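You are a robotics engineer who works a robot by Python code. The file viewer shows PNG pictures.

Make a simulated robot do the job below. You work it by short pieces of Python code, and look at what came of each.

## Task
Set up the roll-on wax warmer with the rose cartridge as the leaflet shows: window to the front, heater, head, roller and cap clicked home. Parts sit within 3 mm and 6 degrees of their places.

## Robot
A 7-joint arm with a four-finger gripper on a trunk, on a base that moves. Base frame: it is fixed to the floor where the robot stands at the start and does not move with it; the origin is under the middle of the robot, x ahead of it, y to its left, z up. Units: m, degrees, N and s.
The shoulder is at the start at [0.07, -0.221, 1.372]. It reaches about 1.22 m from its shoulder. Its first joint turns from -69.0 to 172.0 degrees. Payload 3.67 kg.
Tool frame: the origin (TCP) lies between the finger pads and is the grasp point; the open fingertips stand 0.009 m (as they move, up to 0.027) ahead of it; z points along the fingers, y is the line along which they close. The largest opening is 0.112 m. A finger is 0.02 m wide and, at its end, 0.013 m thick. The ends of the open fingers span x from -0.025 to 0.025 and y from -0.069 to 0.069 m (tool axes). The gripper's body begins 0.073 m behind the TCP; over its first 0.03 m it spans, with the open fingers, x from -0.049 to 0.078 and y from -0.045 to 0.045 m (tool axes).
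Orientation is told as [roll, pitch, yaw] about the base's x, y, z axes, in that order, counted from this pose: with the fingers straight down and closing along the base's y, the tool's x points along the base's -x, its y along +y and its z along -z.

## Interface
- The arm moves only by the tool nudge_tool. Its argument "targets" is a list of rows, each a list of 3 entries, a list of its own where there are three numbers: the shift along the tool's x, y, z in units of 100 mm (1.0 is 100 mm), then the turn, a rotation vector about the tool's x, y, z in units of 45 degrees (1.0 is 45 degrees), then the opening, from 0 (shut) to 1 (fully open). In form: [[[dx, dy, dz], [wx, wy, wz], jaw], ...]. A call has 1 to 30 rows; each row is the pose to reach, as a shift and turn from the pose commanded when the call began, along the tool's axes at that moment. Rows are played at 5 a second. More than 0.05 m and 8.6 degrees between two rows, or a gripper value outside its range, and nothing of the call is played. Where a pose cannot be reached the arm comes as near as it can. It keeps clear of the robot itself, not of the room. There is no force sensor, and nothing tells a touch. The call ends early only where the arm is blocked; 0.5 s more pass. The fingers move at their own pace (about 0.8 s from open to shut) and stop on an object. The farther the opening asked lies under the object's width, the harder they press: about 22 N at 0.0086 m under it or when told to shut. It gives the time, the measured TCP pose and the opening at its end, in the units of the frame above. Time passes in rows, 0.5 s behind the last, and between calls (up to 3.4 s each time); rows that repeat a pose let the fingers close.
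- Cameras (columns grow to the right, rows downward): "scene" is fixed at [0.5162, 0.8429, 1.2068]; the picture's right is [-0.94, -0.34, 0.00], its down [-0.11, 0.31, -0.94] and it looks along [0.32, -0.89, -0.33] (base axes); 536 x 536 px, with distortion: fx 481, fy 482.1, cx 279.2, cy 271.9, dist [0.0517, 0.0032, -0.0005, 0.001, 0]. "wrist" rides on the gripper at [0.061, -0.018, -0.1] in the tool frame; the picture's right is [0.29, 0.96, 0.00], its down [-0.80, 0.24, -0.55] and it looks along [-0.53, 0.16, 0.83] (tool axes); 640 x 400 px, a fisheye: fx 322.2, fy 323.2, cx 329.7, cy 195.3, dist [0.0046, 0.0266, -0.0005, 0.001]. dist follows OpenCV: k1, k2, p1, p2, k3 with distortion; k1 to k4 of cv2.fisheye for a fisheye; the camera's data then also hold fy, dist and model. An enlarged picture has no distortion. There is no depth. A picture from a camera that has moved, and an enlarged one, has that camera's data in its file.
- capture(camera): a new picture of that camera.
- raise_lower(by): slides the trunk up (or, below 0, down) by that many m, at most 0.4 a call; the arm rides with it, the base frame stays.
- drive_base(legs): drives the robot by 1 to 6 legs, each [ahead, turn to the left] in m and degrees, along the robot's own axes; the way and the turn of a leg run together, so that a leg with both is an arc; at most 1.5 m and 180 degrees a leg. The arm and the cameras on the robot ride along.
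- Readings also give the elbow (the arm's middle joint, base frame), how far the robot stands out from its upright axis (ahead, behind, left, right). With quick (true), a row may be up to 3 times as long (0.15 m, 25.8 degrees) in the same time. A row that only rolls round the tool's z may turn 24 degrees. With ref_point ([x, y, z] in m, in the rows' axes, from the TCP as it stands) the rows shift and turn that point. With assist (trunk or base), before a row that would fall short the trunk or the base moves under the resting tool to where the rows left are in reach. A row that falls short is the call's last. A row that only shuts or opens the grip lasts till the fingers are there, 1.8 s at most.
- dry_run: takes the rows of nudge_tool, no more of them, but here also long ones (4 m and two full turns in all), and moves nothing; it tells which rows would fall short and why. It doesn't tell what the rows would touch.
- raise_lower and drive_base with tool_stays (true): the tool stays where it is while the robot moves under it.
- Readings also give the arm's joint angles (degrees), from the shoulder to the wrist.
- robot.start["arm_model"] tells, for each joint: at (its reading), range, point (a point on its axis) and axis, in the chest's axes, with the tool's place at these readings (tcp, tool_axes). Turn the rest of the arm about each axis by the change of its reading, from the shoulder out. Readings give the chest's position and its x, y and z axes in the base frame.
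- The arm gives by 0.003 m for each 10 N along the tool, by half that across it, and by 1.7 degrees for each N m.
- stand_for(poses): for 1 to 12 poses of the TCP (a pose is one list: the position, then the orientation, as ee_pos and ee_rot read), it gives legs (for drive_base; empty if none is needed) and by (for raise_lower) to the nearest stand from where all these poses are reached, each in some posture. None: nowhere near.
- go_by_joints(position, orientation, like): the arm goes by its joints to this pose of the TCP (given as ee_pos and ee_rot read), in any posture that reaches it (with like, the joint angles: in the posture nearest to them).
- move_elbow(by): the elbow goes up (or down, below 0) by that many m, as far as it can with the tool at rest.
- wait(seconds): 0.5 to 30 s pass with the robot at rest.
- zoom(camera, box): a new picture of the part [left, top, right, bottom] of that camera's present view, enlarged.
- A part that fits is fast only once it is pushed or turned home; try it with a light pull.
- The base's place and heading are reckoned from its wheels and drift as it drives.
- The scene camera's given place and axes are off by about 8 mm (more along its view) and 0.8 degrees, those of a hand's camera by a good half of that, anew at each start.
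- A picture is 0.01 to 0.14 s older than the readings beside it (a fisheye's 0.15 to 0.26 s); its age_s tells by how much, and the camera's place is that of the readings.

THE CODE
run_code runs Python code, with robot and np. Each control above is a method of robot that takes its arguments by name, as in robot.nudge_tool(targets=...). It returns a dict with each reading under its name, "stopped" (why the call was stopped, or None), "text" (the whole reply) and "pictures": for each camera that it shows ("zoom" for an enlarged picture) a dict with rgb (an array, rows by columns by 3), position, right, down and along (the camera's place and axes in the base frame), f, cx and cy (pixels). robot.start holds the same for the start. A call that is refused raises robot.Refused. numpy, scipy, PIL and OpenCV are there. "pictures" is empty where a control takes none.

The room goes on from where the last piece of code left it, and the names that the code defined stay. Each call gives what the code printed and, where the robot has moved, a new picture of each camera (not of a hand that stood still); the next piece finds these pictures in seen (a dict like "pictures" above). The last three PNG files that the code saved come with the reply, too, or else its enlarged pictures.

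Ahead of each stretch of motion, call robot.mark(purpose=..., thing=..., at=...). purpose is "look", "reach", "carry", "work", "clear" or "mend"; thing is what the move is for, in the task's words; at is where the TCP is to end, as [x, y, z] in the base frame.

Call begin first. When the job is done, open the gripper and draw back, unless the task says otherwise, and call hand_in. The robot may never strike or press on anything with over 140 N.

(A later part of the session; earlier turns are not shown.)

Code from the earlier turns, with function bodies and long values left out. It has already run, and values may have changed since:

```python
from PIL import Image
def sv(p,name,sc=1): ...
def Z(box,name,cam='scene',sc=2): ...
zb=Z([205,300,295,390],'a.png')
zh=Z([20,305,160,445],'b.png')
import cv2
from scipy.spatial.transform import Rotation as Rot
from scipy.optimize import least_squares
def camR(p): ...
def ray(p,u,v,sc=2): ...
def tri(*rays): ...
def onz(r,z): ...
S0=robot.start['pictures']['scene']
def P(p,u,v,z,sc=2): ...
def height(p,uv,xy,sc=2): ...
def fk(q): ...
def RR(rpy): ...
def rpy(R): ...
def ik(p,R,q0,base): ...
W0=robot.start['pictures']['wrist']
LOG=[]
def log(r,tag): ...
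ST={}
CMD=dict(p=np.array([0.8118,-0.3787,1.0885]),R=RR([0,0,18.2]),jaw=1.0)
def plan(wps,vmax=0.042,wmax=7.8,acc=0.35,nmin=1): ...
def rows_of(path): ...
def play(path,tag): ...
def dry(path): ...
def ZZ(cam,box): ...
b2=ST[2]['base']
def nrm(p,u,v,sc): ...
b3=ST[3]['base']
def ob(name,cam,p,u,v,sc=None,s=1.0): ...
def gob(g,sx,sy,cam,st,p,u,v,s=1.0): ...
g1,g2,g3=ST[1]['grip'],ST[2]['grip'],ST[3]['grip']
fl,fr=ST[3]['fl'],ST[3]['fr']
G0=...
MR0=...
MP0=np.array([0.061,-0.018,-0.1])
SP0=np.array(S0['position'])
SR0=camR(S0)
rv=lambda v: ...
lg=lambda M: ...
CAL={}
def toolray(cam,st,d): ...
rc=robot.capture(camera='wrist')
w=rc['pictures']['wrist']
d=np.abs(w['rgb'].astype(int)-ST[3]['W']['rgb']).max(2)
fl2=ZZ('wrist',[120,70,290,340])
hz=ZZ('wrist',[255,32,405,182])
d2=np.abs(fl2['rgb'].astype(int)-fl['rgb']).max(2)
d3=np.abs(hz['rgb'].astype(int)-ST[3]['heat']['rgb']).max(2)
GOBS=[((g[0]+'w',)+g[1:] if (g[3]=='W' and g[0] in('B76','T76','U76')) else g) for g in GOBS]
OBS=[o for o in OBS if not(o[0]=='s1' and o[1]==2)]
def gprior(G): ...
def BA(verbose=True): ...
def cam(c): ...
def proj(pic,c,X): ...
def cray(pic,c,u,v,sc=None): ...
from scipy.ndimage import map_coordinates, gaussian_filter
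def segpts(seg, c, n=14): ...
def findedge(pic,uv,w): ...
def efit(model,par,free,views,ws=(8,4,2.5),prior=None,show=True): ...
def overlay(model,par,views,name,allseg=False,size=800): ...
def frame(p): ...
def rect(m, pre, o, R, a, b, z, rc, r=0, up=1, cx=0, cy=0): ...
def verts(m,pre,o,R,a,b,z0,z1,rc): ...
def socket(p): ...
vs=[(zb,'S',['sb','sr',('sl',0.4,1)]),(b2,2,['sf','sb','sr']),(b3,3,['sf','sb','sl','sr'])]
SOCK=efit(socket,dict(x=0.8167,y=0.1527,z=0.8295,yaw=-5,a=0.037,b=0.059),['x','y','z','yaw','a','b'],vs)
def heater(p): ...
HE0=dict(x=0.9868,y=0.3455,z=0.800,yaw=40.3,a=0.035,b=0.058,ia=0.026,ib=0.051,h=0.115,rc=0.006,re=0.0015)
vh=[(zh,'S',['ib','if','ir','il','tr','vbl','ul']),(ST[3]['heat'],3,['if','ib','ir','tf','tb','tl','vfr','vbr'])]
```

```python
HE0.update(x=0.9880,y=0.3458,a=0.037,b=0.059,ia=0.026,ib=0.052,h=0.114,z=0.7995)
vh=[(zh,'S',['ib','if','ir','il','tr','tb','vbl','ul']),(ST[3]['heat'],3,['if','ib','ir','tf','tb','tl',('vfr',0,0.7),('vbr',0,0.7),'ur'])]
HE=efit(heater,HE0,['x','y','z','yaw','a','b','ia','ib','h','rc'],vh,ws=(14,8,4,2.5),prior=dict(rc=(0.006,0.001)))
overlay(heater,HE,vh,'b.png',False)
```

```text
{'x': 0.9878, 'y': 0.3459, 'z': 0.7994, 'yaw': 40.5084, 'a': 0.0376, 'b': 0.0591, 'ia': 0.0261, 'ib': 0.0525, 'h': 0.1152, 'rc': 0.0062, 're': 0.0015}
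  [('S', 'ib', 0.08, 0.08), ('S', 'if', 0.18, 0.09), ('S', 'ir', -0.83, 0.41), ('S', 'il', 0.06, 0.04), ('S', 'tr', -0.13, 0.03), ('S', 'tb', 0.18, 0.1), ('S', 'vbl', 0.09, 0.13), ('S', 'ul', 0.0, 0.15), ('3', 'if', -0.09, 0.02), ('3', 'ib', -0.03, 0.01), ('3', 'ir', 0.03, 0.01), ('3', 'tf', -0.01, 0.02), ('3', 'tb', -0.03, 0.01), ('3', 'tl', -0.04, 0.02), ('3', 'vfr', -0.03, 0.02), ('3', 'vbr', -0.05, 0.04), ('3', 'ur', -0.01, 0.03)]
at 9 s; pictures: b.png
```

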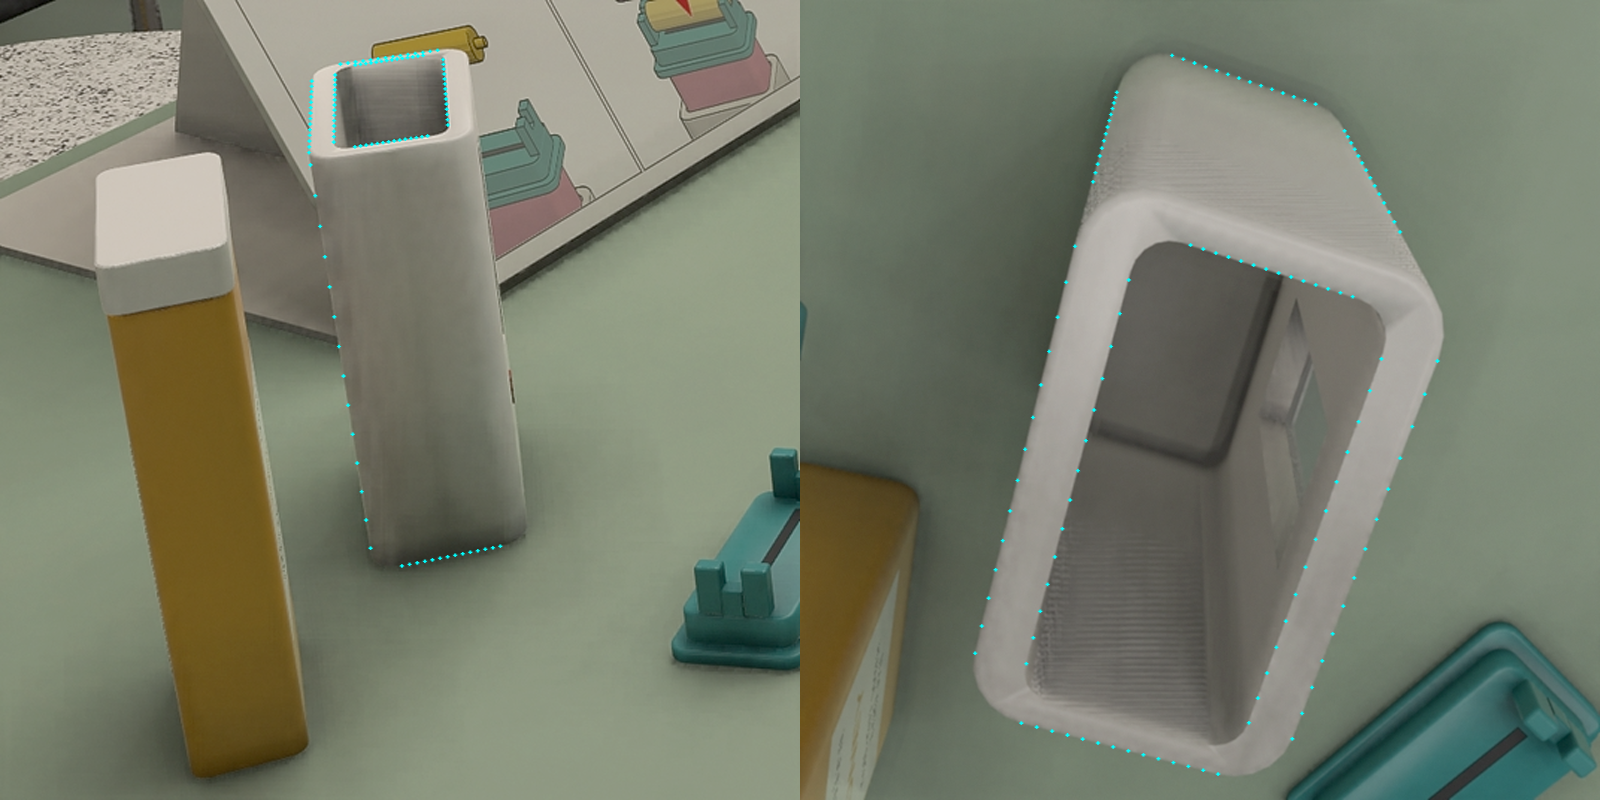

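```python
def grip(j,tag):
    return play([(CMD['p'].copy(),CMD['R'].copy(),j)],tag)
robot.mark(purpose='reach',thing='heater',at=[0.988,0.346,0.906])
pth=plan([([0.9899,0.3450,0.935],[0,0,130.4],0.56),([0.9899,0.3450,0.9052],[0,0,130.4],0.56)],vmax=0.02)
pth.append((pth[-1][0],pth[-1][1],0.56))
pth.append((pth[-1][0],pth[-1][1],0.24))
r=play(pth,'grip heater')
if 0.032<r['width']<0.040 and not r['stopped']:
    robot.mark(purpose='carry',thing='heater',at=[0.8165,0.153,0.92])
    pth=plan([([0.9885,0.3435,0.935],[0,0,130.4],None),([0.95,0.30,0.962],[0,0,120],None),([0.84,0.18,0.962],[0,0,90],None),([0.8175,0.1525,0.9415],[0,0,84.9],None)],vmax=0.034,acc=0.22)
    r=play(pth,'heater over socket')
```

```text
grip heater t 10.9 pos [0.9881, 0.3446, 0.9061] rot [-0.1, -0.1, 130.2] w 0.038 q [105.1, -15.4, 8.7, 64.3, -6.6, -40.5, -89.8] stopped None base [0.169, 0.0231, 18.4] chest [0.1668, 0.026, 1.3735]
  cmd [0.9899 0.345  0.9052] [  0.    0.  130.4] diff mm [-1.8 -0.4  0.9]
heater over socket t 14.2 pos [0.8155, 0.1544, 0.943] rot [0.0, -0.1, 85.1] w 0.0269 q [124.1, -13.1, 5.9, 109.9, 10.7, -13.5, -63.0] stopped None base [0.169, 0.0231, 18.4] chest [0.1682, 0.0247, 1.3684]
  cmd [0.8175 0.1525 0.9415] [ 0.   0.  84.9] diff mm [-2.   1.9  1.5]
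at 14 s; pictures: scene, wrist
```

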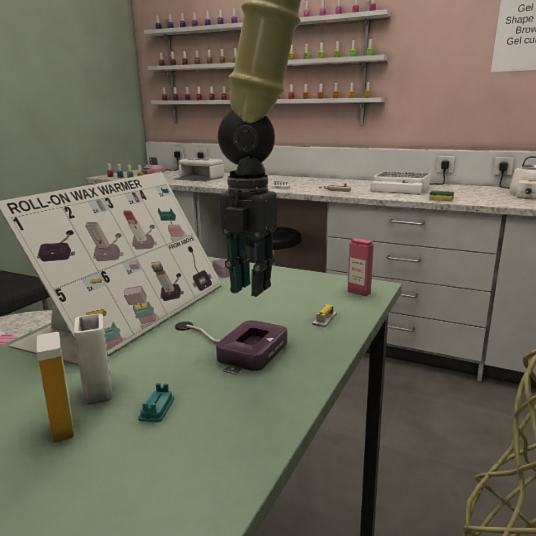

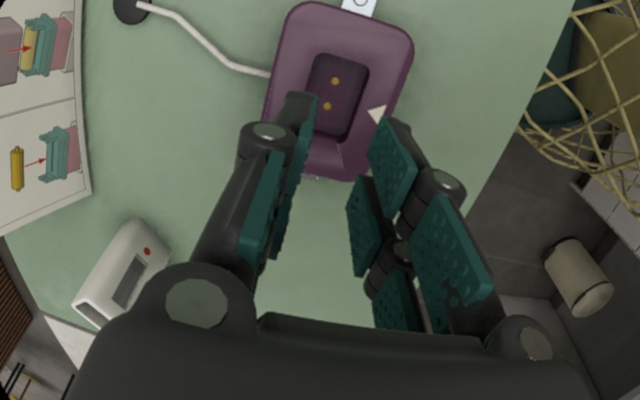

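```python
ST[4]=dict(r=r,W=seen['wrist'],S=seen['scene'],cmd=dict(CMD))
print(LOG[-2]['r']['text'])
zh4=Z([20,305,160,445],'a.png')
ST[4]['grip']=Z([195,195,305,305],'b.png')
ST[4]['heat']=Z([65,205,195,335],'c.png','wrist',1.6)
ST[4]['base']=ZZ('wrist',[255,0,425,170])
vh4=[(zh4,'S',['ib','if','il','tr','tb','vbl','ul'])]
HE4=efit(heater,HE,['x','y','yaw'],vh4,ws=(14,8,4,2.5))
```

```text
t: 10.9
ee_pos: [0.9881, 0.3446, 0.9061]
ee_rot: [-0.1, -0.1, 130.2]
width: 0.038
joint angles: [105.1, -15.4, 8.7, 64.3, -6.6, -40.5, -89.8]
elbow: [0.7245, 0.1288, 1.4717]
joints allow a turn about the tool's z of: [270.0, -100.0]
trunk travel left (down, up): [-0.82, 0.02]
robot x, y, heading: [0.169, 0.0231, 18.4]
stands out: [0.946, 0.28, 0.3, 0.304]
chest position: [0.1668, 0.026, 1.3735]
chest axes: [[0.9496, 0.3134, -0.0002], [-0.3134, 0.9496, 0.0001], [0.0002, 0.0, 1.0]]
{'x': 0.9878, 'y': 0.3469, 'z': 0.7994, 'yaw': 39.1769, 'a': 0.0376, 'b': 0.0591, 'ia': 0.0261, 'ib': 0.0525, 'h': 0.1152, 'rc': 0.0062, 're': 0.0015}
  [('S', 'ib', -0.04, 0.07), ('S', 'if', 0.1, 0.0), ('S', 'il', 0.09, 0.04), ('S', 'tr', -0.19, 0.25), ('S', 'tb', 0.0, 0.18), ('S', 'vbl', 0.09, 0.12), ('S', 'ul', -0.09, 0.21)]
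at 14 s; pictures: a.png, b.png, c.png
```

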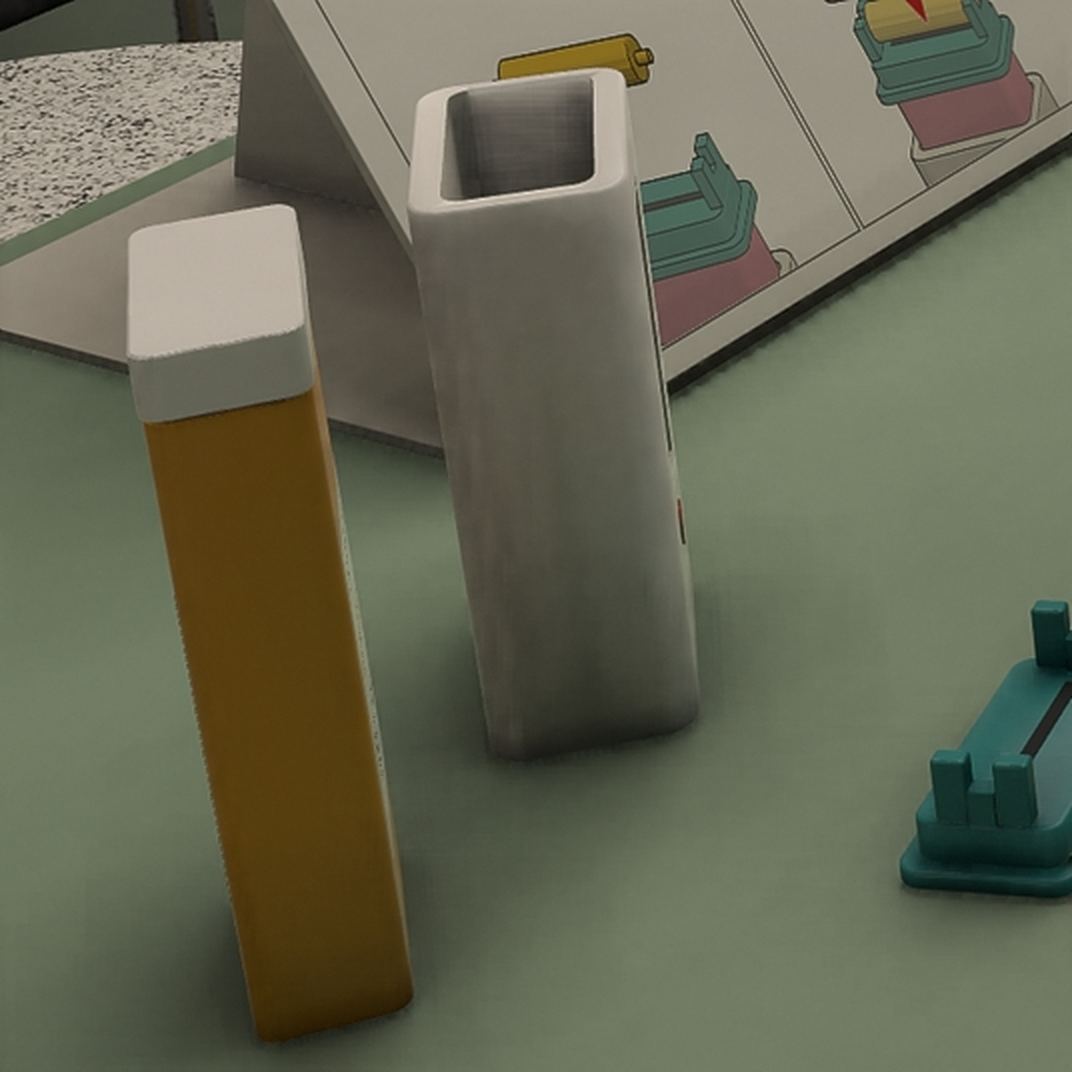

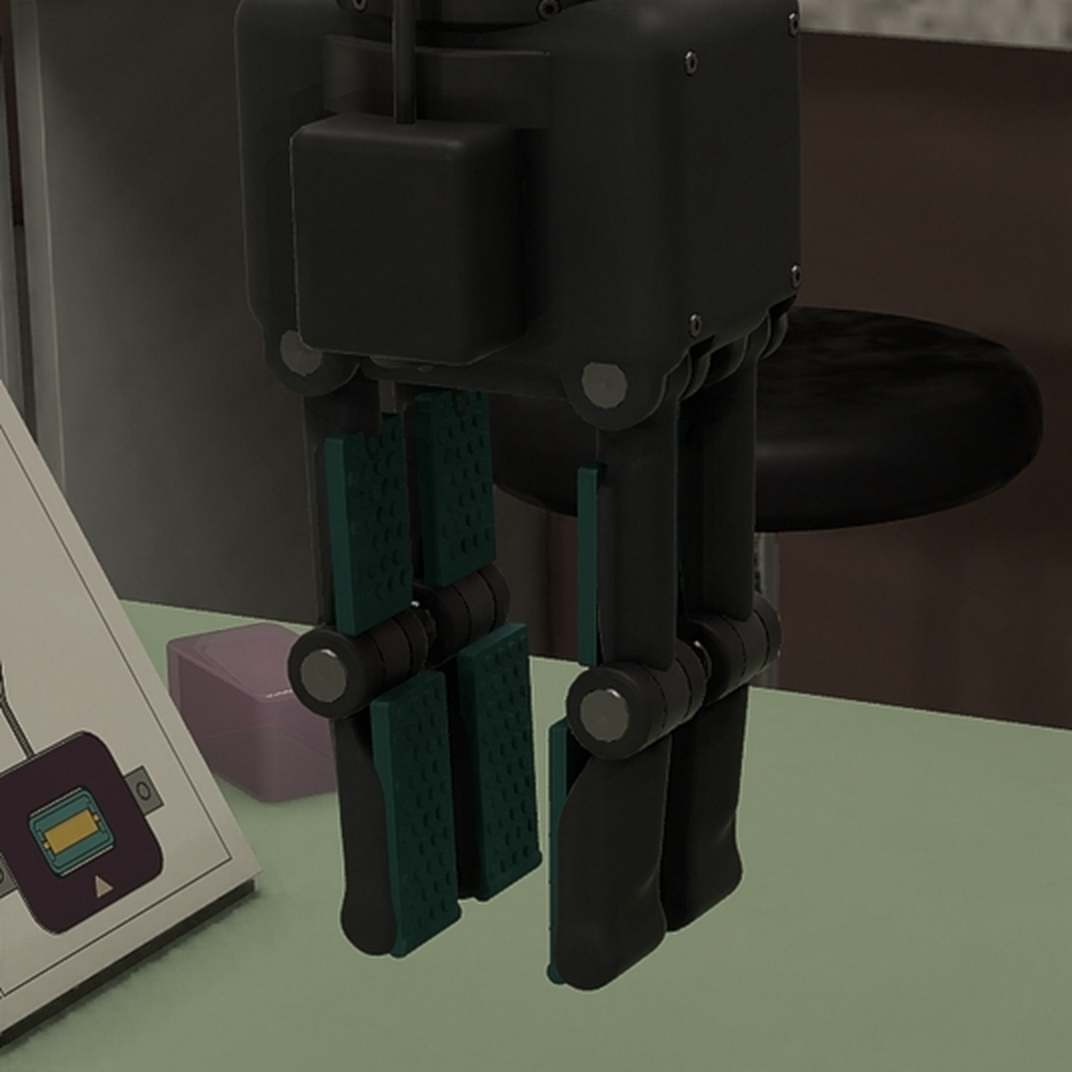

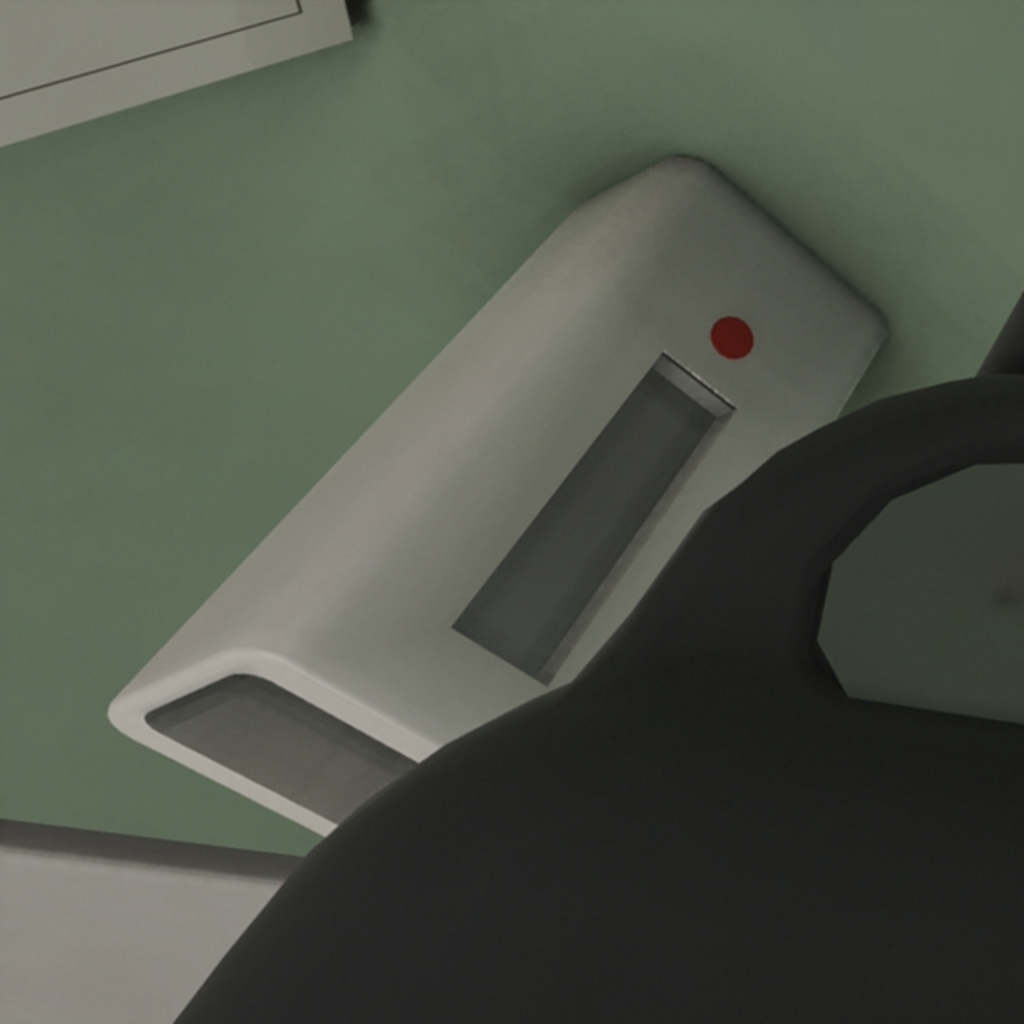

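```python
X=CAL['X']
LP=np.array([X[k] for k in('l67','l78','lcor','lcross','lred')]);Lc=LP.mean(0);Ln=np.linalg.svd(LP-Lc)[2][2];Ln*=np.sign(Ln[2])
print('leaflet normal',Ln,(LP-Lc)@Ln*1000)
Lu=np.cross([0,0,1],Ln);Lu/=np.linalg.norm(Lu);Lv=np.cross(Ln,Lu)
def projfull(c,Xs):
    p,R=cam(c);Y=(np.atleast_2d(Xs)-p)@R
    P_=S0 if c=='S' else W0
    K=np.array([[P_['f'],0,P_['cx']],[0,P_['fy'],P_['cy']],[0,0,1]])
    if c=='S': return cv2.projectPoints(Y,np.zeros(3),np.zeros(3),K,np.array(P_['dist']))[0][:,0]
    return cv2.fisheye.projectPoints(Y[None],np.zeros(3),np.zeros(3),K,np.array(P_['dist']))[0][0]
def zoomat(c,Xs,pad=6,mn=None):
    uv=projfull(c,Xs);lo=uv.min(0)-pad;hi=uv.max(0)+pad;m=(lo+hi)/2;h=max((hi-lo).max()/2,mn or (30 if c=='S' else 36))
    Wd,Ht=(536,536) if c=='S' else (640,400);h=min(h,Ht/2)
    m=np.clip(m,[h,h],[Wd-h,Ht-h])
    return ZZ('scene' if c=='S' else 'wrist',[int(round(v)) for v in(m[0]-h,m[1]-h,m[0]+h,m[1]+h)])
def rectify(pic,c,O,u,v,half,res):
    s=np.arange(-half,half+1)*res;G=O+s[None,:,None]*u+s[:,None,None]*v
    uv=proj(pic,c,G.reshape(-1,3)).reshape(len(s),len(s),2).astype(np.float32)
    H=pic['rgb'].shape[0];inside=((uv>0)&(uv<H-1)).all(2)
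    g=cv2.remap(np.sqrt(pic['rgb'].astype(np.float32)+4),uv[...,0],uv[...,1],cv2.INTER_LINEAR,borderMode=cv2.BORDER_REPLICATE).mean(2)
    return cv2.GaussianBlur(g,(0,0),1.5),inside
FE={}
def addfe(name,pic,c,O,u,v,size):
    t,ins=rectify(pic,c,O,u,v,int(size/0.0002),0.0002)
    if ins.all(): FE[name]=dict(O=O,u=u,v=v,t=t,half=int(size/0.0002))
ex,ey,ez=np.eye(3)
addfe('tri',b2,2,(X['apex']+X['tm']+X['tp'])/3,ex,ey,0.009)
tabm=onz(cray(b2,2,646,153),0.8035);addfe('tabm',b2,2,tabm,ex,ey,0.010)
def onL(r_): o,d=r_;return o+d*np.dot(Lc-o,Ln)/np.dot(d,Ln)
lz=[ZZ('scene',bx) for bx in([110,250,200,340],[60,180,150,270],[10,200,100,290],[45,270,135,360])]
for nm,pic,uv in [('Lred',lz[0],(695,490)),('Lcross',lz[0],(307,100)),('L67',lz[0],(680,745)),('Larr',lz[0],(365,660)),('Lplug',lz[0],(812,305)),('Lrol',lz[0],(580,190)),('Lcap',lz[0],(230,260)),('L56',lz[0],(100,930)),
                  ('L2red',lz[1],(480,740)),('L3red',lz[1],(958,720)),('L2plug',lz[1],(690,665)),('L1tab',lz[1],(150,872)),('L2tab',lz[1],(720,880))]:
    addfe(nm,pic,'S',onL(cray(pic,'S',*uv)),Lu,Lv,0.011)
for nm,uv in [('L6',(105,277)),('L5',(62,294)),('L1x',(90,288)),('L5pin',(103,312))]:
    pic=lz[3] if uv[1]>280 else ZZ('scene',[70,240,160,330])
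    o,d=cray(S0,'S',*uv,1);addfe(nm,pic,'S',onL((o,d)),Lu,Lv,0.010)
print(FE.keys())
def match(st):
    out=[]
    for nm,F in FE.items():
        p,R=cam(st)
        if np.dot(F['O']-p,R[:,2])/np.linalg.norm(F['O']-p)<0.4: continue
        uv=projfull(st,F['O'])[0]
        if not(8<uv[0]<632 and 8<uv[1]<330): continue
        pic=zoomat(st,[F['O']+a*F['u']*0.016+b*F['v']*0.016 for a in(-1,1) for b in(-1,1)],2)
        g,ins=rectify(pic,st,F['O'],F['u'],F['v'],F['half']+25,0.0002)
        if ins[25:-25,25:-25].mean()<0.97: continue
        cc=cv2.matchTemplate(g,F['t'],cv2.TM_CCOEFF_NORMED);iy,ix=np.unravel_index(cc.argmax(),cc.shape)
        if cc.max()<0.85 or min(ix,iy)==0 or max(ix,iy)==50: continue
        dx=.5*(cc[iy,ix-1]-cc[iy,ix+1])/(cc[iy,ix-1]-2*cc[iy,ix]+cc[iy,ix+1]);dy=.5*(cc[iy-1,ix]-cc[iy+1,ix])/(cc[iy-1,ix]-2*cc[iy,ix]+cc[iy+1,ix])
        Y=F['O']+(ix+dx-25)*0.0002*F['u']+(iy+dy-25)*0.0002*F['v'];d=R.T@(Y-p)
        out.append((nm,F['O'],d/np.linalg.norm(d),cc.max()))
    return out
def pivots(st,pic):
    # centres of the two pivot discs on the gripper's -x face, by their round edge
    p,R=CAL['T'][st];out=[]
    for sy in(-1,1):
        O=p+R@(CAL['G']['A']*[-1,sy,1]);g,ins=rectify(pic,'S',O,R[:,1],R[:,2],50,0.0002)
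        yy,xx=np.mgrid[-30:31,-30:31]*0.2;rr=np.hypot(xx,yy)
        t=cv2.GaussianBlur((rr<4.1).astype(np.float32),(0,0),1.5);msk=(rr<5.8)&(yy>-2.6)
        t=(t-t[msk].mean())*msk
        cc=cv2.matchTemplate(g-g.mean(),t.astype(np.float32),cv2.TM_CCORR);iy,ix=np.unravel_index(cc.argmax(),cc.shape)
        if min(ix,iy)==0 or max(ix,iy)==40: continue
        dx=.5*(cc[iy,ix-1]-cc[iy,ix+1])/(cc[iy,ix-1]-2*cc[iy,ix]+cc[iy,ix+1]);dy=.5*(cc[iy-1,ix]-cc[iy+1,ix])/(cc[iy-1,ix]-2*cc[iy,ix]+cc[iy+1,ix])
        Y=O+(ix+dx-20)*0.0002*R[:,1]+(iy+dy-20)*0.0002*R[:,2];d=CAL['S'][1].T@(Y-CAL['S'][0])
        out.append((sy,d/np.linalg.norm(d),proj(pic,'S',Y)[0]*2+.5))
    return out
def locate(st,extra=(),usepiv=True):
    s_=ST[st];r_=s_['r'];p0=np.array(r_['ee_pos']);R0_=RR(r_['ee_rot']);W=s_['W'];Rw=camR(W)
    CAL['T'][st]=((p0+W['position']-R0_@MP0)/2,R0_)
    if 'm' not in s_:
        s_['m']=match(st);p,R=CAL['T'][st]
        s_['gp']=zoomat('S',[p+R@[-0.026,a,b] for a in(-0.045,0.045) for b in(-0.09,0.03)])
    s_['pv']=pivots(st,s_['gp']) if usepiv else []
    M=CAL['M'];S=CAL['S']
    def f(x,det=False):
        p=p0+x[:3];R=rv(x[3:])@R0_;res=[]
        for nm,O,d,_ in list(s_['m'])+list(extra):
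            e=(R@M[1]).T@(O-p-R@M[0]);res.append((e/np.linalg.norm(e)-d)/0.0007)
        for sy,d,_ in s_['pv']:
            e=S[1].T@(p+R@(CAL['G']['A']*[-1,sy,1])-S[0]);res.append((e/np.linalg.norm(e)-d)/0.0003)
        if det: return [round(float(np.linalg.norm(v)),1) for v in res]
        return np.concatenate(res+[x[:3]/0.0012,x[3:]/0.0025,(p+R@MP0-W['position'])/0.0012,lg(R@MR0@Rw.T)/0.003])
    s=least_squares(f,np.zeros(6),loss='soft_l1',x_scale=0.001)
    p=p0+s.x[:3];R=rv(s.x[3:])@R0_;CAL['T'][st]=(p,R)
    print('st',st,p,rpy(R).round(2),'vs cmd mm',((p-s_['cmd']['p'])*1000).round(2),'deg',np.degrees(lg(R@s_['cmd']['R'].T)).round(2),'sd',(np.sqrt(np.diag(np.linalg.inv(s.jac.T@s.jac)))[:3]*1000).round(2))
    print('  ',list(zip([m[0] for m in list(s_['m'])+list(extra)]+['piv']*len(s_['pv']),f(s.x,True))))
locate(4)
print(pivots(4,ST[4]['grip']),pivots(2,g2),pivots(3,g3))
sv(ST[4]['base'],'a.png',1.6)
```

```text
leaflet normal [-0.864   0.0752  0.4978] [-0.0961  0.1083 -0.07   -0.0285  0.0863]
dict_keys(['tri', 'tabm', 'Lred', 'Lcross', 'L67', 'Larr', 'Lplug', 'Lrol', 'Lcap', 'L56', 'L2red', 'L3red', 'L2plug', 'L1tab', 'L2tab', 'L6', 'L5', 'L1x', 'L5pin'])
st 4 [0.8171 0.1532 0.9425] [ 0.02  0.06 84.64] vs cmd mm [-0.43  0.68  1.05] deg [-0.06  0.02 -0.26] sd [0.19 0.23 0.19]
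   [('tri', 1.0), ('Larr', 0.7), ('L56', 0.9), ('piv', 1.1), ('piv', 0.2)]
[(-1, array([-0.1098, -0.0839,  0.9904]), array([300.4148, 351.5303])), (1, array([-0.0461, -0.0777,  0.9959]), array([603.8476, 383.1836]))] [(-1, array([-0.1043, -0.2212,  0.9696]), array([315.4302, 500.9389])), (1, array([-0.044 , -0.2201,  0.9745]), array([608.5251, 511.41  ]))] [(-1, array([-0.4191, -0.0604,  0.9059]), array([264.7169, 309.4182])), (1, array([-0.3439, -0.0704,  0.9364]), array([677.152 , 272.2732]))]
at 14 s; pictures: a.png
```

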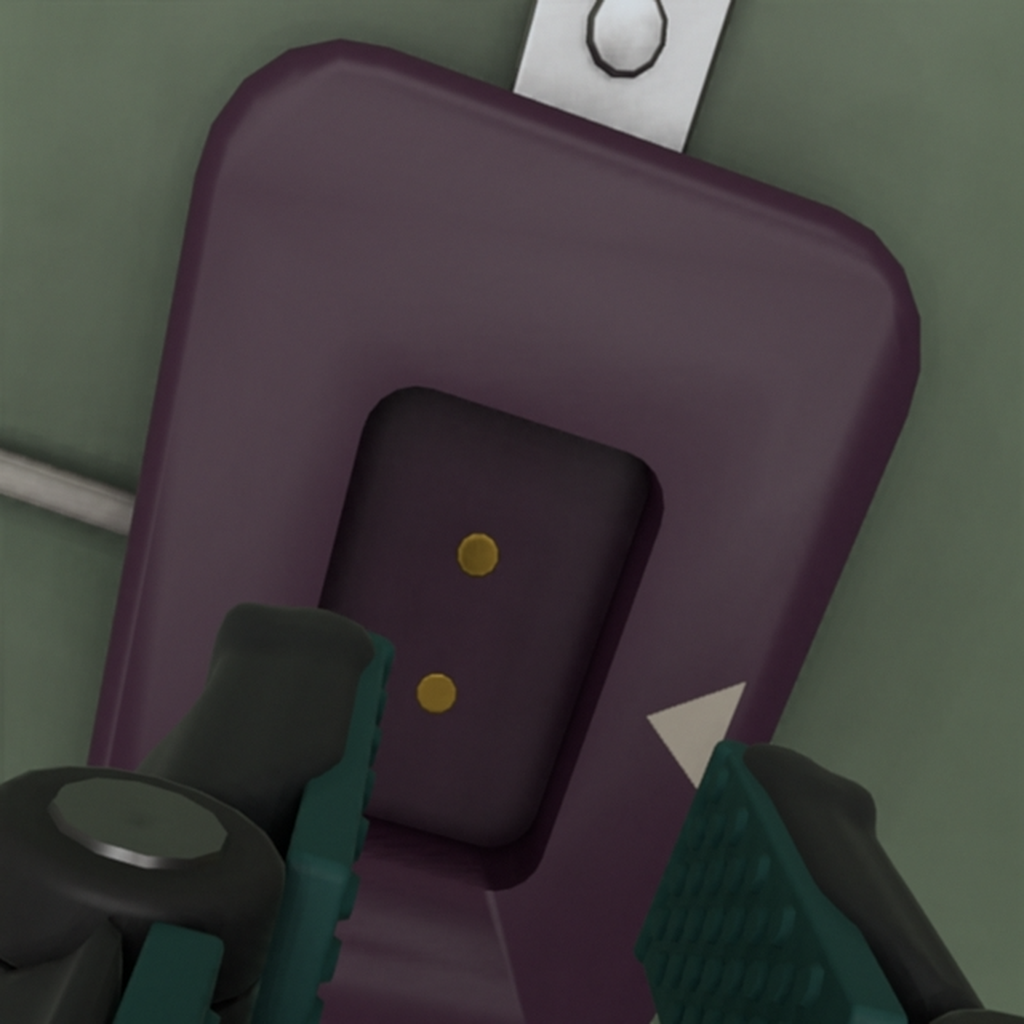

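```python
v4=[(ST[4]['base'],4,['sr',('sb',0,0.5),'sf'])]
efit(socket,SOCK,['x','y','yaw'],v4)
print('dots',onz(cray(ST[4]['base'],4,478,554),X['dm'][2])-X['dm'],onz(cray(ST[4]['base'],4,437,693),X['dm'][2])-X['dp'])
vh4=[(zh4,'S',['ib','if','il','tr','tb','vbl','ul']),(ST[4]['heat'],4,['vbr','uf',('if',0,0.6),('tb',0,0.6),'ir',('vfl',0,0.15)])]
HE4=efit(heater,HE4,['x','y','yaw'],vh4,ws=(10,6,4,2.5))
overlay(heater,HE4,vh4,'b.png',False)
g4=ST[4]['grip']
for uv in [(300,353),(604,385),(324,674),(604,715),(404,956),(548,978)]:
    o,dd=toolray('S',4,nrm(g4,*uv,2));print(((o+dd*(-0.0263-o[0])/dd[0])*1000).round(1))
```

```text
{'x': 0.8164, 'y': 0.153, 'z': 0.8292, 'yaw': -5.3337, 'a': 0.0389, 'b': 0.0609}
  [('4', 'sr', -0.0, 0.01), ('4', 'sb', -0.0, 0.07), ('4', 'sf', -0.0, 0.02)]
dots [-0.0001 -0.0001  0.    ] [-0.     -0.0002  0.0002]
{'x': 0.9882, 'y': 0.3464, 'z': 0.7994, 'yaw': 38.9104, 'a': 0.0376, 'b': 0.0591, 'ia': 0.0261, 'ib': 0.0525, 'h': 0.1152, 'rc': 0.0062, 're': 0.0015}
  [('S', 'ib', -0.04, 0.11), ('S', 'if', 0.05, 0.08), ('S', 'il', 0.27, 0.03), ('S', 'tr', -0.0, 0.06), ('S', 'tb', -0.09, 0.2), ('S', 'vbl', 0.07, 0.11), ('S', 'ul', 0.19, 0.14), ('4', 'vbr', -0.21, 0.07), ('4', 'uf', 0.43, 0.51), ('4', 'if', 0.3, 0.05), ('4', 'tb', 0.09, 0.05), ('4', 'ir', 0.11, 0.04), ('4', 'vfl', -0.09, 0.04)]
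[-26.3 -28.1 -77.3]
[-26.3  27.9 -77.4]
[-26.3 -26.3 -22.3]
[-26.3  26.5 -22. ]
[-26.3 -13.   26.2]
[-26.3  14.7  25.9]
at 14 s; pictures: b.png
```

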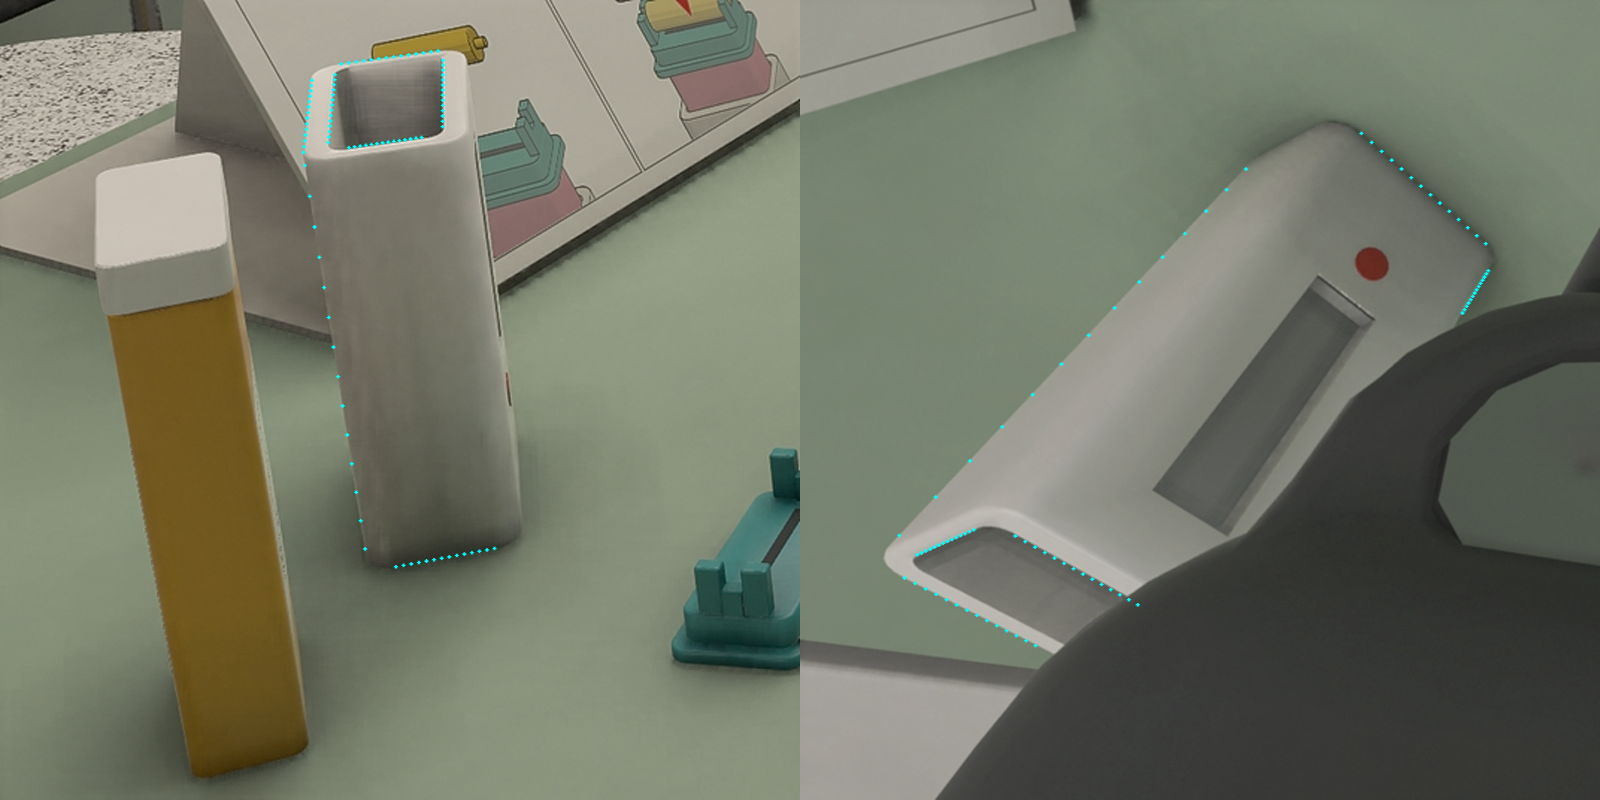

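```python
robot.mark(purpose='mend',thing='heater',at=[0.988,0.346,0.904])
pth=plan([([0.87,0.215,0.968],[0,0,100],0.45),([0.965,0.32,0.968],[0,0,125],0.58),([0.9903,0.3455,0.94],[0,0,128.9],0.58),([0.9903,0.3455,0.9035],[0,0,128.9],0.58)],vmax=0.036,acc=0.25)
for p_,R_,j in pth: print(p_,rpy(R_)[2].round(1),round(j,2))
pth+= [(pth[-1][0],pth[-1][1],0.0)]*2
r=play(pth,'regrip heater')
```

```text
[0.82   0.1555 0.9433] 85.6 0.25
[0.8274 0.1646 0.9487] 87.8 0.29
[0.84   0.1797 0.9573] 91.5 0.35
[0.8585 0.2016 0.9662] 96.8 0.42
[0.8814 0.228  0.968 ] 103.2 0.47
[0.9046 0.2544 0.968 ] 109.9 0.52
[0.9282 0.2805 0.968 ] 116.4 0.55
[0.952  0.3063 0.968 ] 122.3 0.58
[0.9757 0.3309 0.9632] 126.8 0.58
[0.9901 0.3453 0.9422] 128.9 0.58
[0.9903 0.3455 0.9207] 128.9 0.58
[0.9903 0.3455 0.9078] 128.9 0.58
[0.9903 0.3455 0.9035] 128.9 0.58
regrip heater t 17.8 pos [0.9888, 0.345, 0.905] rot [0.1, 0.0, 129.2] w 0.0378 q [105.1, -15.4, 8.6, 64.0, -6.6, -41.0, -88.7] stopped None base [0.169, 0.0231, 18.4] chest [0.1687, 0.0247, 1.3718]
  cmd [0.9903 0.3455 0.9035] [  0.    0.  128.9] diff mm [-1.5 -0.5  1.5]
at 18 s; pictures: scene, wrist
```

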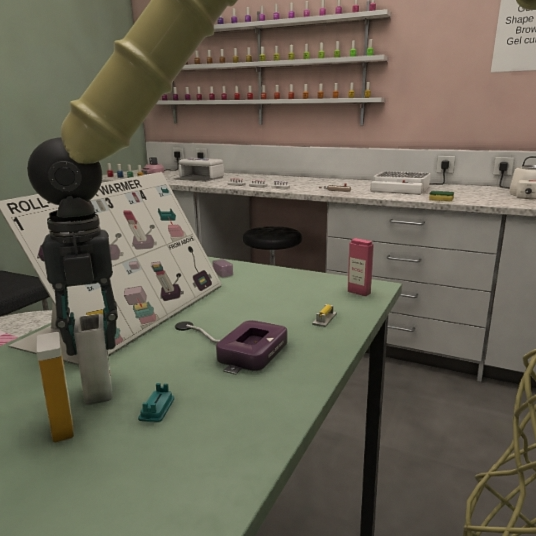

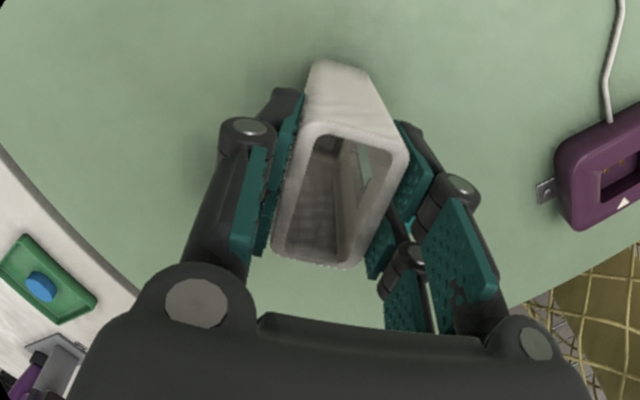

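```python
ST[5]=dict(r=r,W=seen['wrist'],S=seen['scene'],cmd=dict(CMD))
ST[5]['grip']=Z([35,265,135,365],'a.png')
ST[5]['heat']=Z([215,50,455,290],'b.png','wrist',1.6)
print(r['text'])
```

```text
t: 17.8
ee_pos: [0.9888, 0.345, 0.905]
ee_rot: [0.1, 0.0, 129.2]
width: 0.0378
joint angles: [105.1, -15.4, 8.6, 64.0, -6.6, -41.0, -88.7]
elbow: [0.7262, 0.1287, 1.4668]
joints allow a turn about the tool's z of: [270.0, -100.0]
trunk travel left (down, up): [-0.82, 0.02]
robot x, y, heading: [0.169, 0.0231, 18.4]
stands out: [0.948, 0.28, 0.3, 0.304]
chest position: [0.1687, 0.0247, 1.3718]
chest axes: [[0.9496, 0.3134, -0.0002], [-0.3134, 0.9496, 0.0001], [0.0002, 0.0, 1.0]]
at 18 s; pictures: a.png, b.png
```

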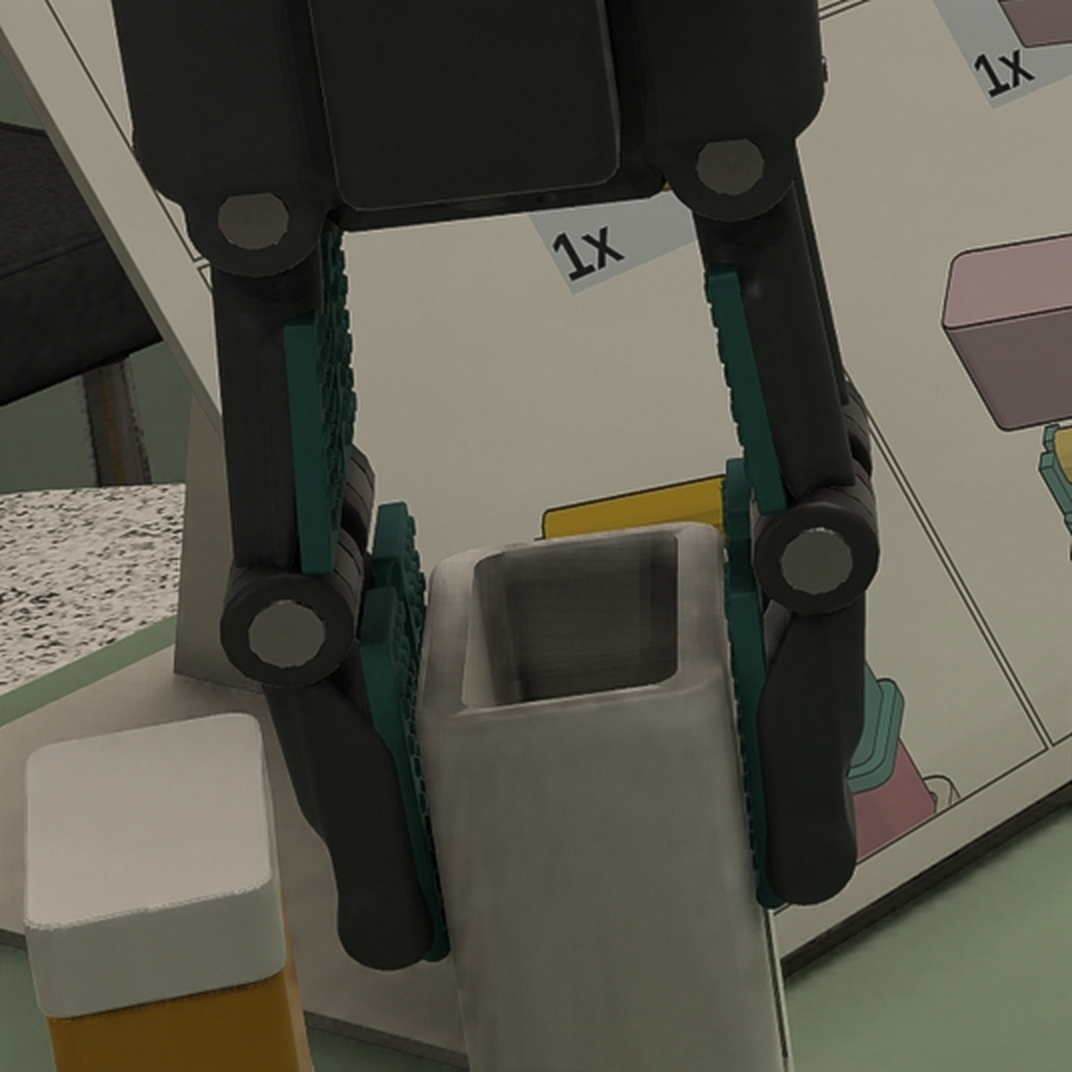

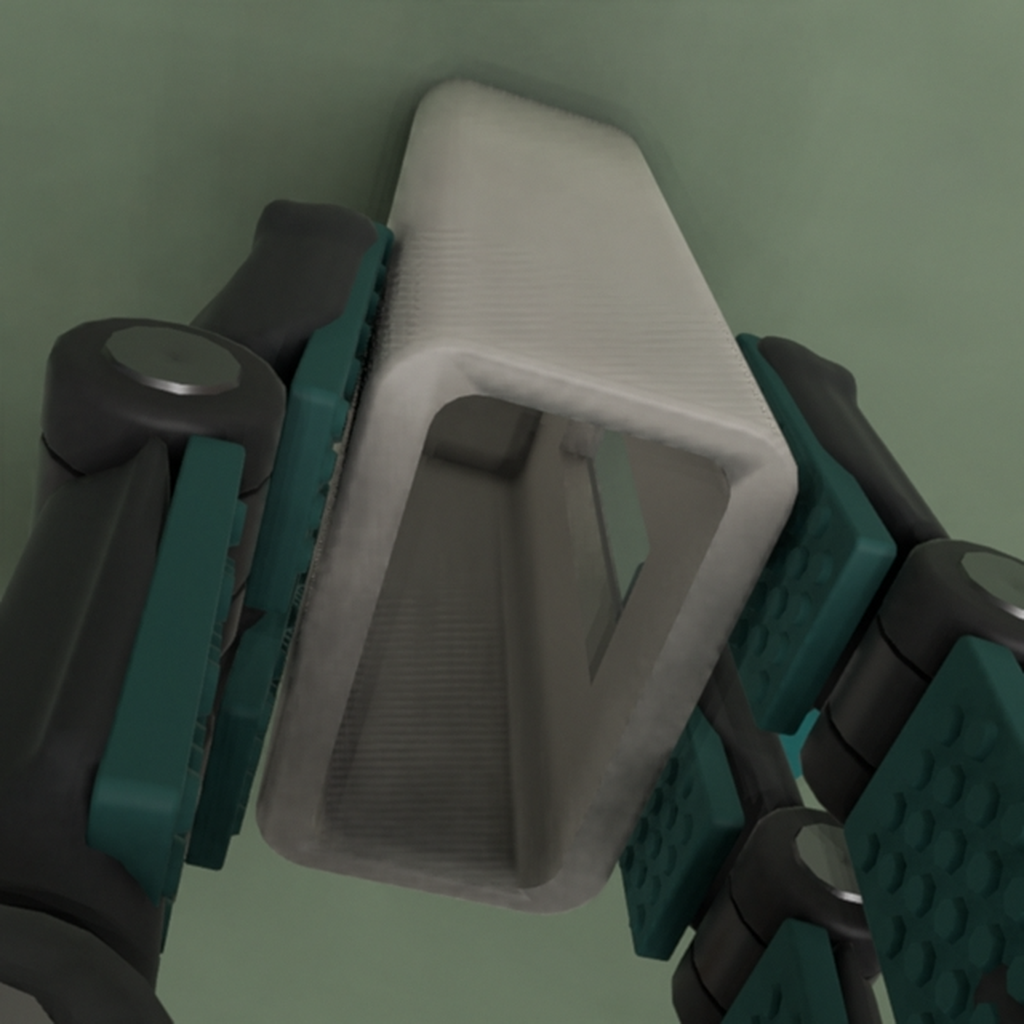

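```python
robot.mark(purpose='carry',thing='heater',at=[0.8165,0.153,0.94])
pth=plan([([0.9903,0.3455,0.9235],[0,0,128.9],None)],vmax=0.008,acc=0.4)
r=play(pth,'lift heater')
```

```text
lift heater t 19.1 pos [0.987, 0.3464, 0.9242] rot [0.0, 0.0, 129.2] w 0.0378 q [107.0, -15.3, 9.2, 65.4, -6.6, -41.3, -88.6] stopped None base [0.169, 0.0231, 18.4] chest [0.1687, 0.0247, 1.3718]
  cmd [0.9903 0.3455 0.9235] [  0.    0.  128.9] diff mm [-3.3  0.9  0.7]
at 19 s; pictures: scene, wrist
```

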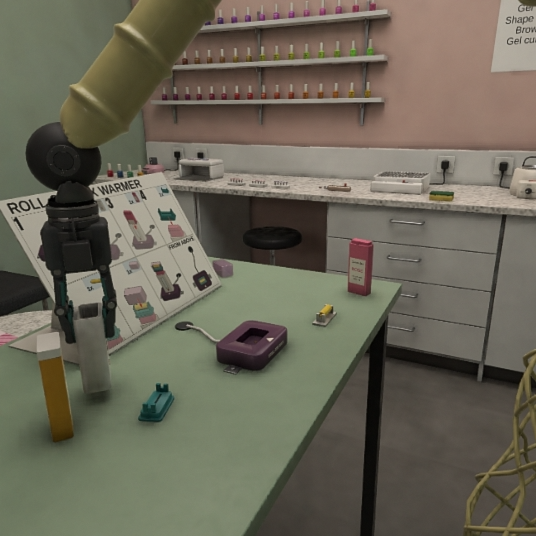

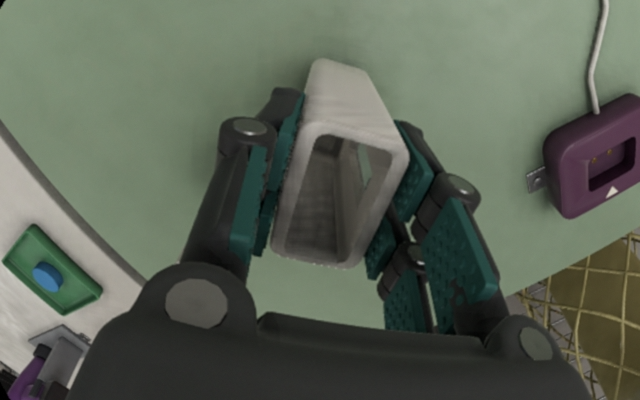

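```python
RH=RR([0,0,90]);CAL['T'][0]=(np.zeros(3),RH)   # station 0: hand frame, z up, x across the fingers
hz=Z([215,50,455,290],'b.png','wrist',1.6)
HH=dict(HE,x=0,y=0,z=-0.1054,yaw=0,rx=0,ry=0)
nm=['if','ib','ir','tb','tl',('tf',0.15,0.9),('vfr',0,0.5),('vbr',0,0.3),'ur']
H5=efit(heater,HH,['x','y','z','yaw','rx','ry'],[(ST[5]['heat'],0,nm)],ws=(10,6,4,2.5))
H6=efit(heater,H5,['x','y','z','yaw','rx','ry'],[(hz,0,nm)],ws=(6,4,2.5))
overlay(heater,H6,[(hz,0,nm)],'b.png')
```

```text
{'x': 0.0005, 'y': 0.0014, 'z': -0.1054, 'yaw': 0.2809, 'a': 0.0376, 'b': 0.0591, 'ia': 0.0261, 'ib': 0.0525, 'h': 0.1152, 'rc': 0.0062, 're': 0.0015, 'rx': 0.0188, 'ry': -0.2209}
  [('0', 'if', -0.03, 0.08), ('0', 'ib', 0.01, 0.06), ('0', 'ir', 0.1, 0.14), ('0', 'tb', -0.05, 0.11), ('0', 'tl', -0.04, 0.02), ('0', 'tf', 0.07, 0.04), ('0', 'vfr', 0.05, 0.03), ('0', 'vbr', -0.09, 0.13), ('0', 'ur', 0.06, 0.05)]
{'x': 0.0007, 'y': 0.0012, 'z': -0.1054, 'yaw': 0.1623, 'a': 0.0376, 'b': 0.0591, 'ia': 0.0261, 'ib': 0.0525, 'h': 0.1152, 'rc': 0.0062, 're': 0.0015, 'rx': -0.091, 'ry': -0.2689}
  [('0', 'if', -0.02, 0.07), ('0', 'ib', 0.03, 0.03), ('0', 'ir', 0.06, 0.1), ('0', 'tb', -0.15, 0.12), ('0', 'tl', -0.04, 0.02), ('0', 'tf', 0.1, 0.03), ('0', 'vfr', 0.0, 0.0), ('0', 'vbr', -0.03, 0.15), ('0', 'ur', 0.0, 0.03)]
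at 19 s; pictures: b.png
```

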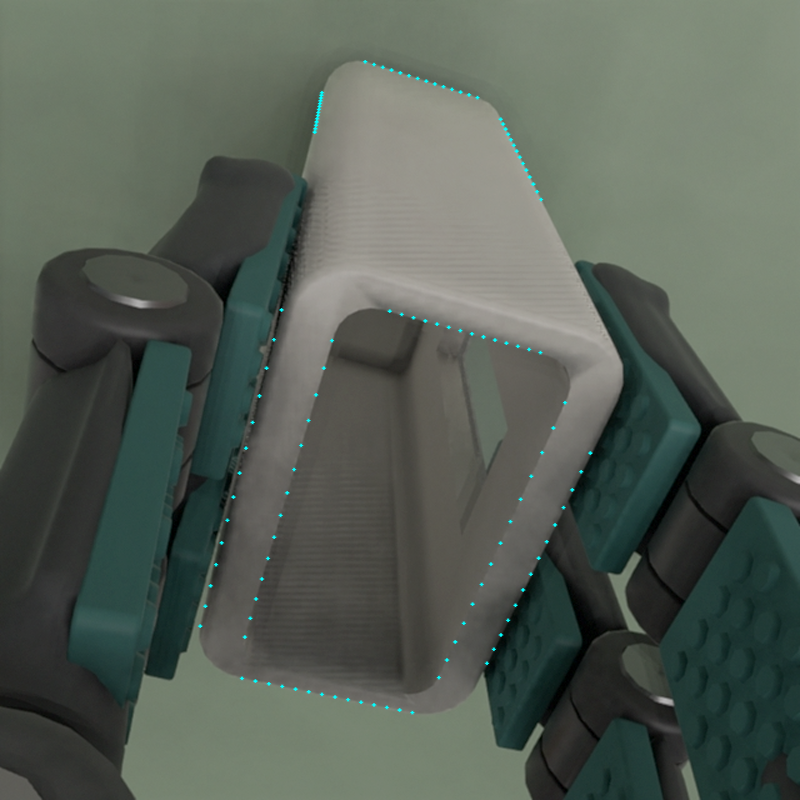

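```python
robot.mark(purpose='carry',thing='heater',at=[0.8158,0.152,0.94])
pth=plan([([0.955,0.305,0.956],[0,0,120],None),([0.838,0.176,0.958],[0,0,89],None),([0.8162,0.1512,0.9386],[0,0,84.86],None)],vmax=0.028,acc=0.16)
r=play(pth,'heater over socket')
```

```text
heater over socket t 22.9 pos [0.8145, 0.1518, 0.94] rot [0.2, -0.1, 85.3] w 0.0378 q [123.7, -13.0, 5.9, 109.9, 10.0, -13.3, -62.6] stopped None base [0.169, 0.0231, 18.4] chest [0.1683, 0.0254, 1.3705]
  cmd [0.8162 0.1512 0.9386] [ 0.    0.   84.86] diff mm [-1.7  0.6  1.4]
at 23 s; pictures: scene, wrist
```

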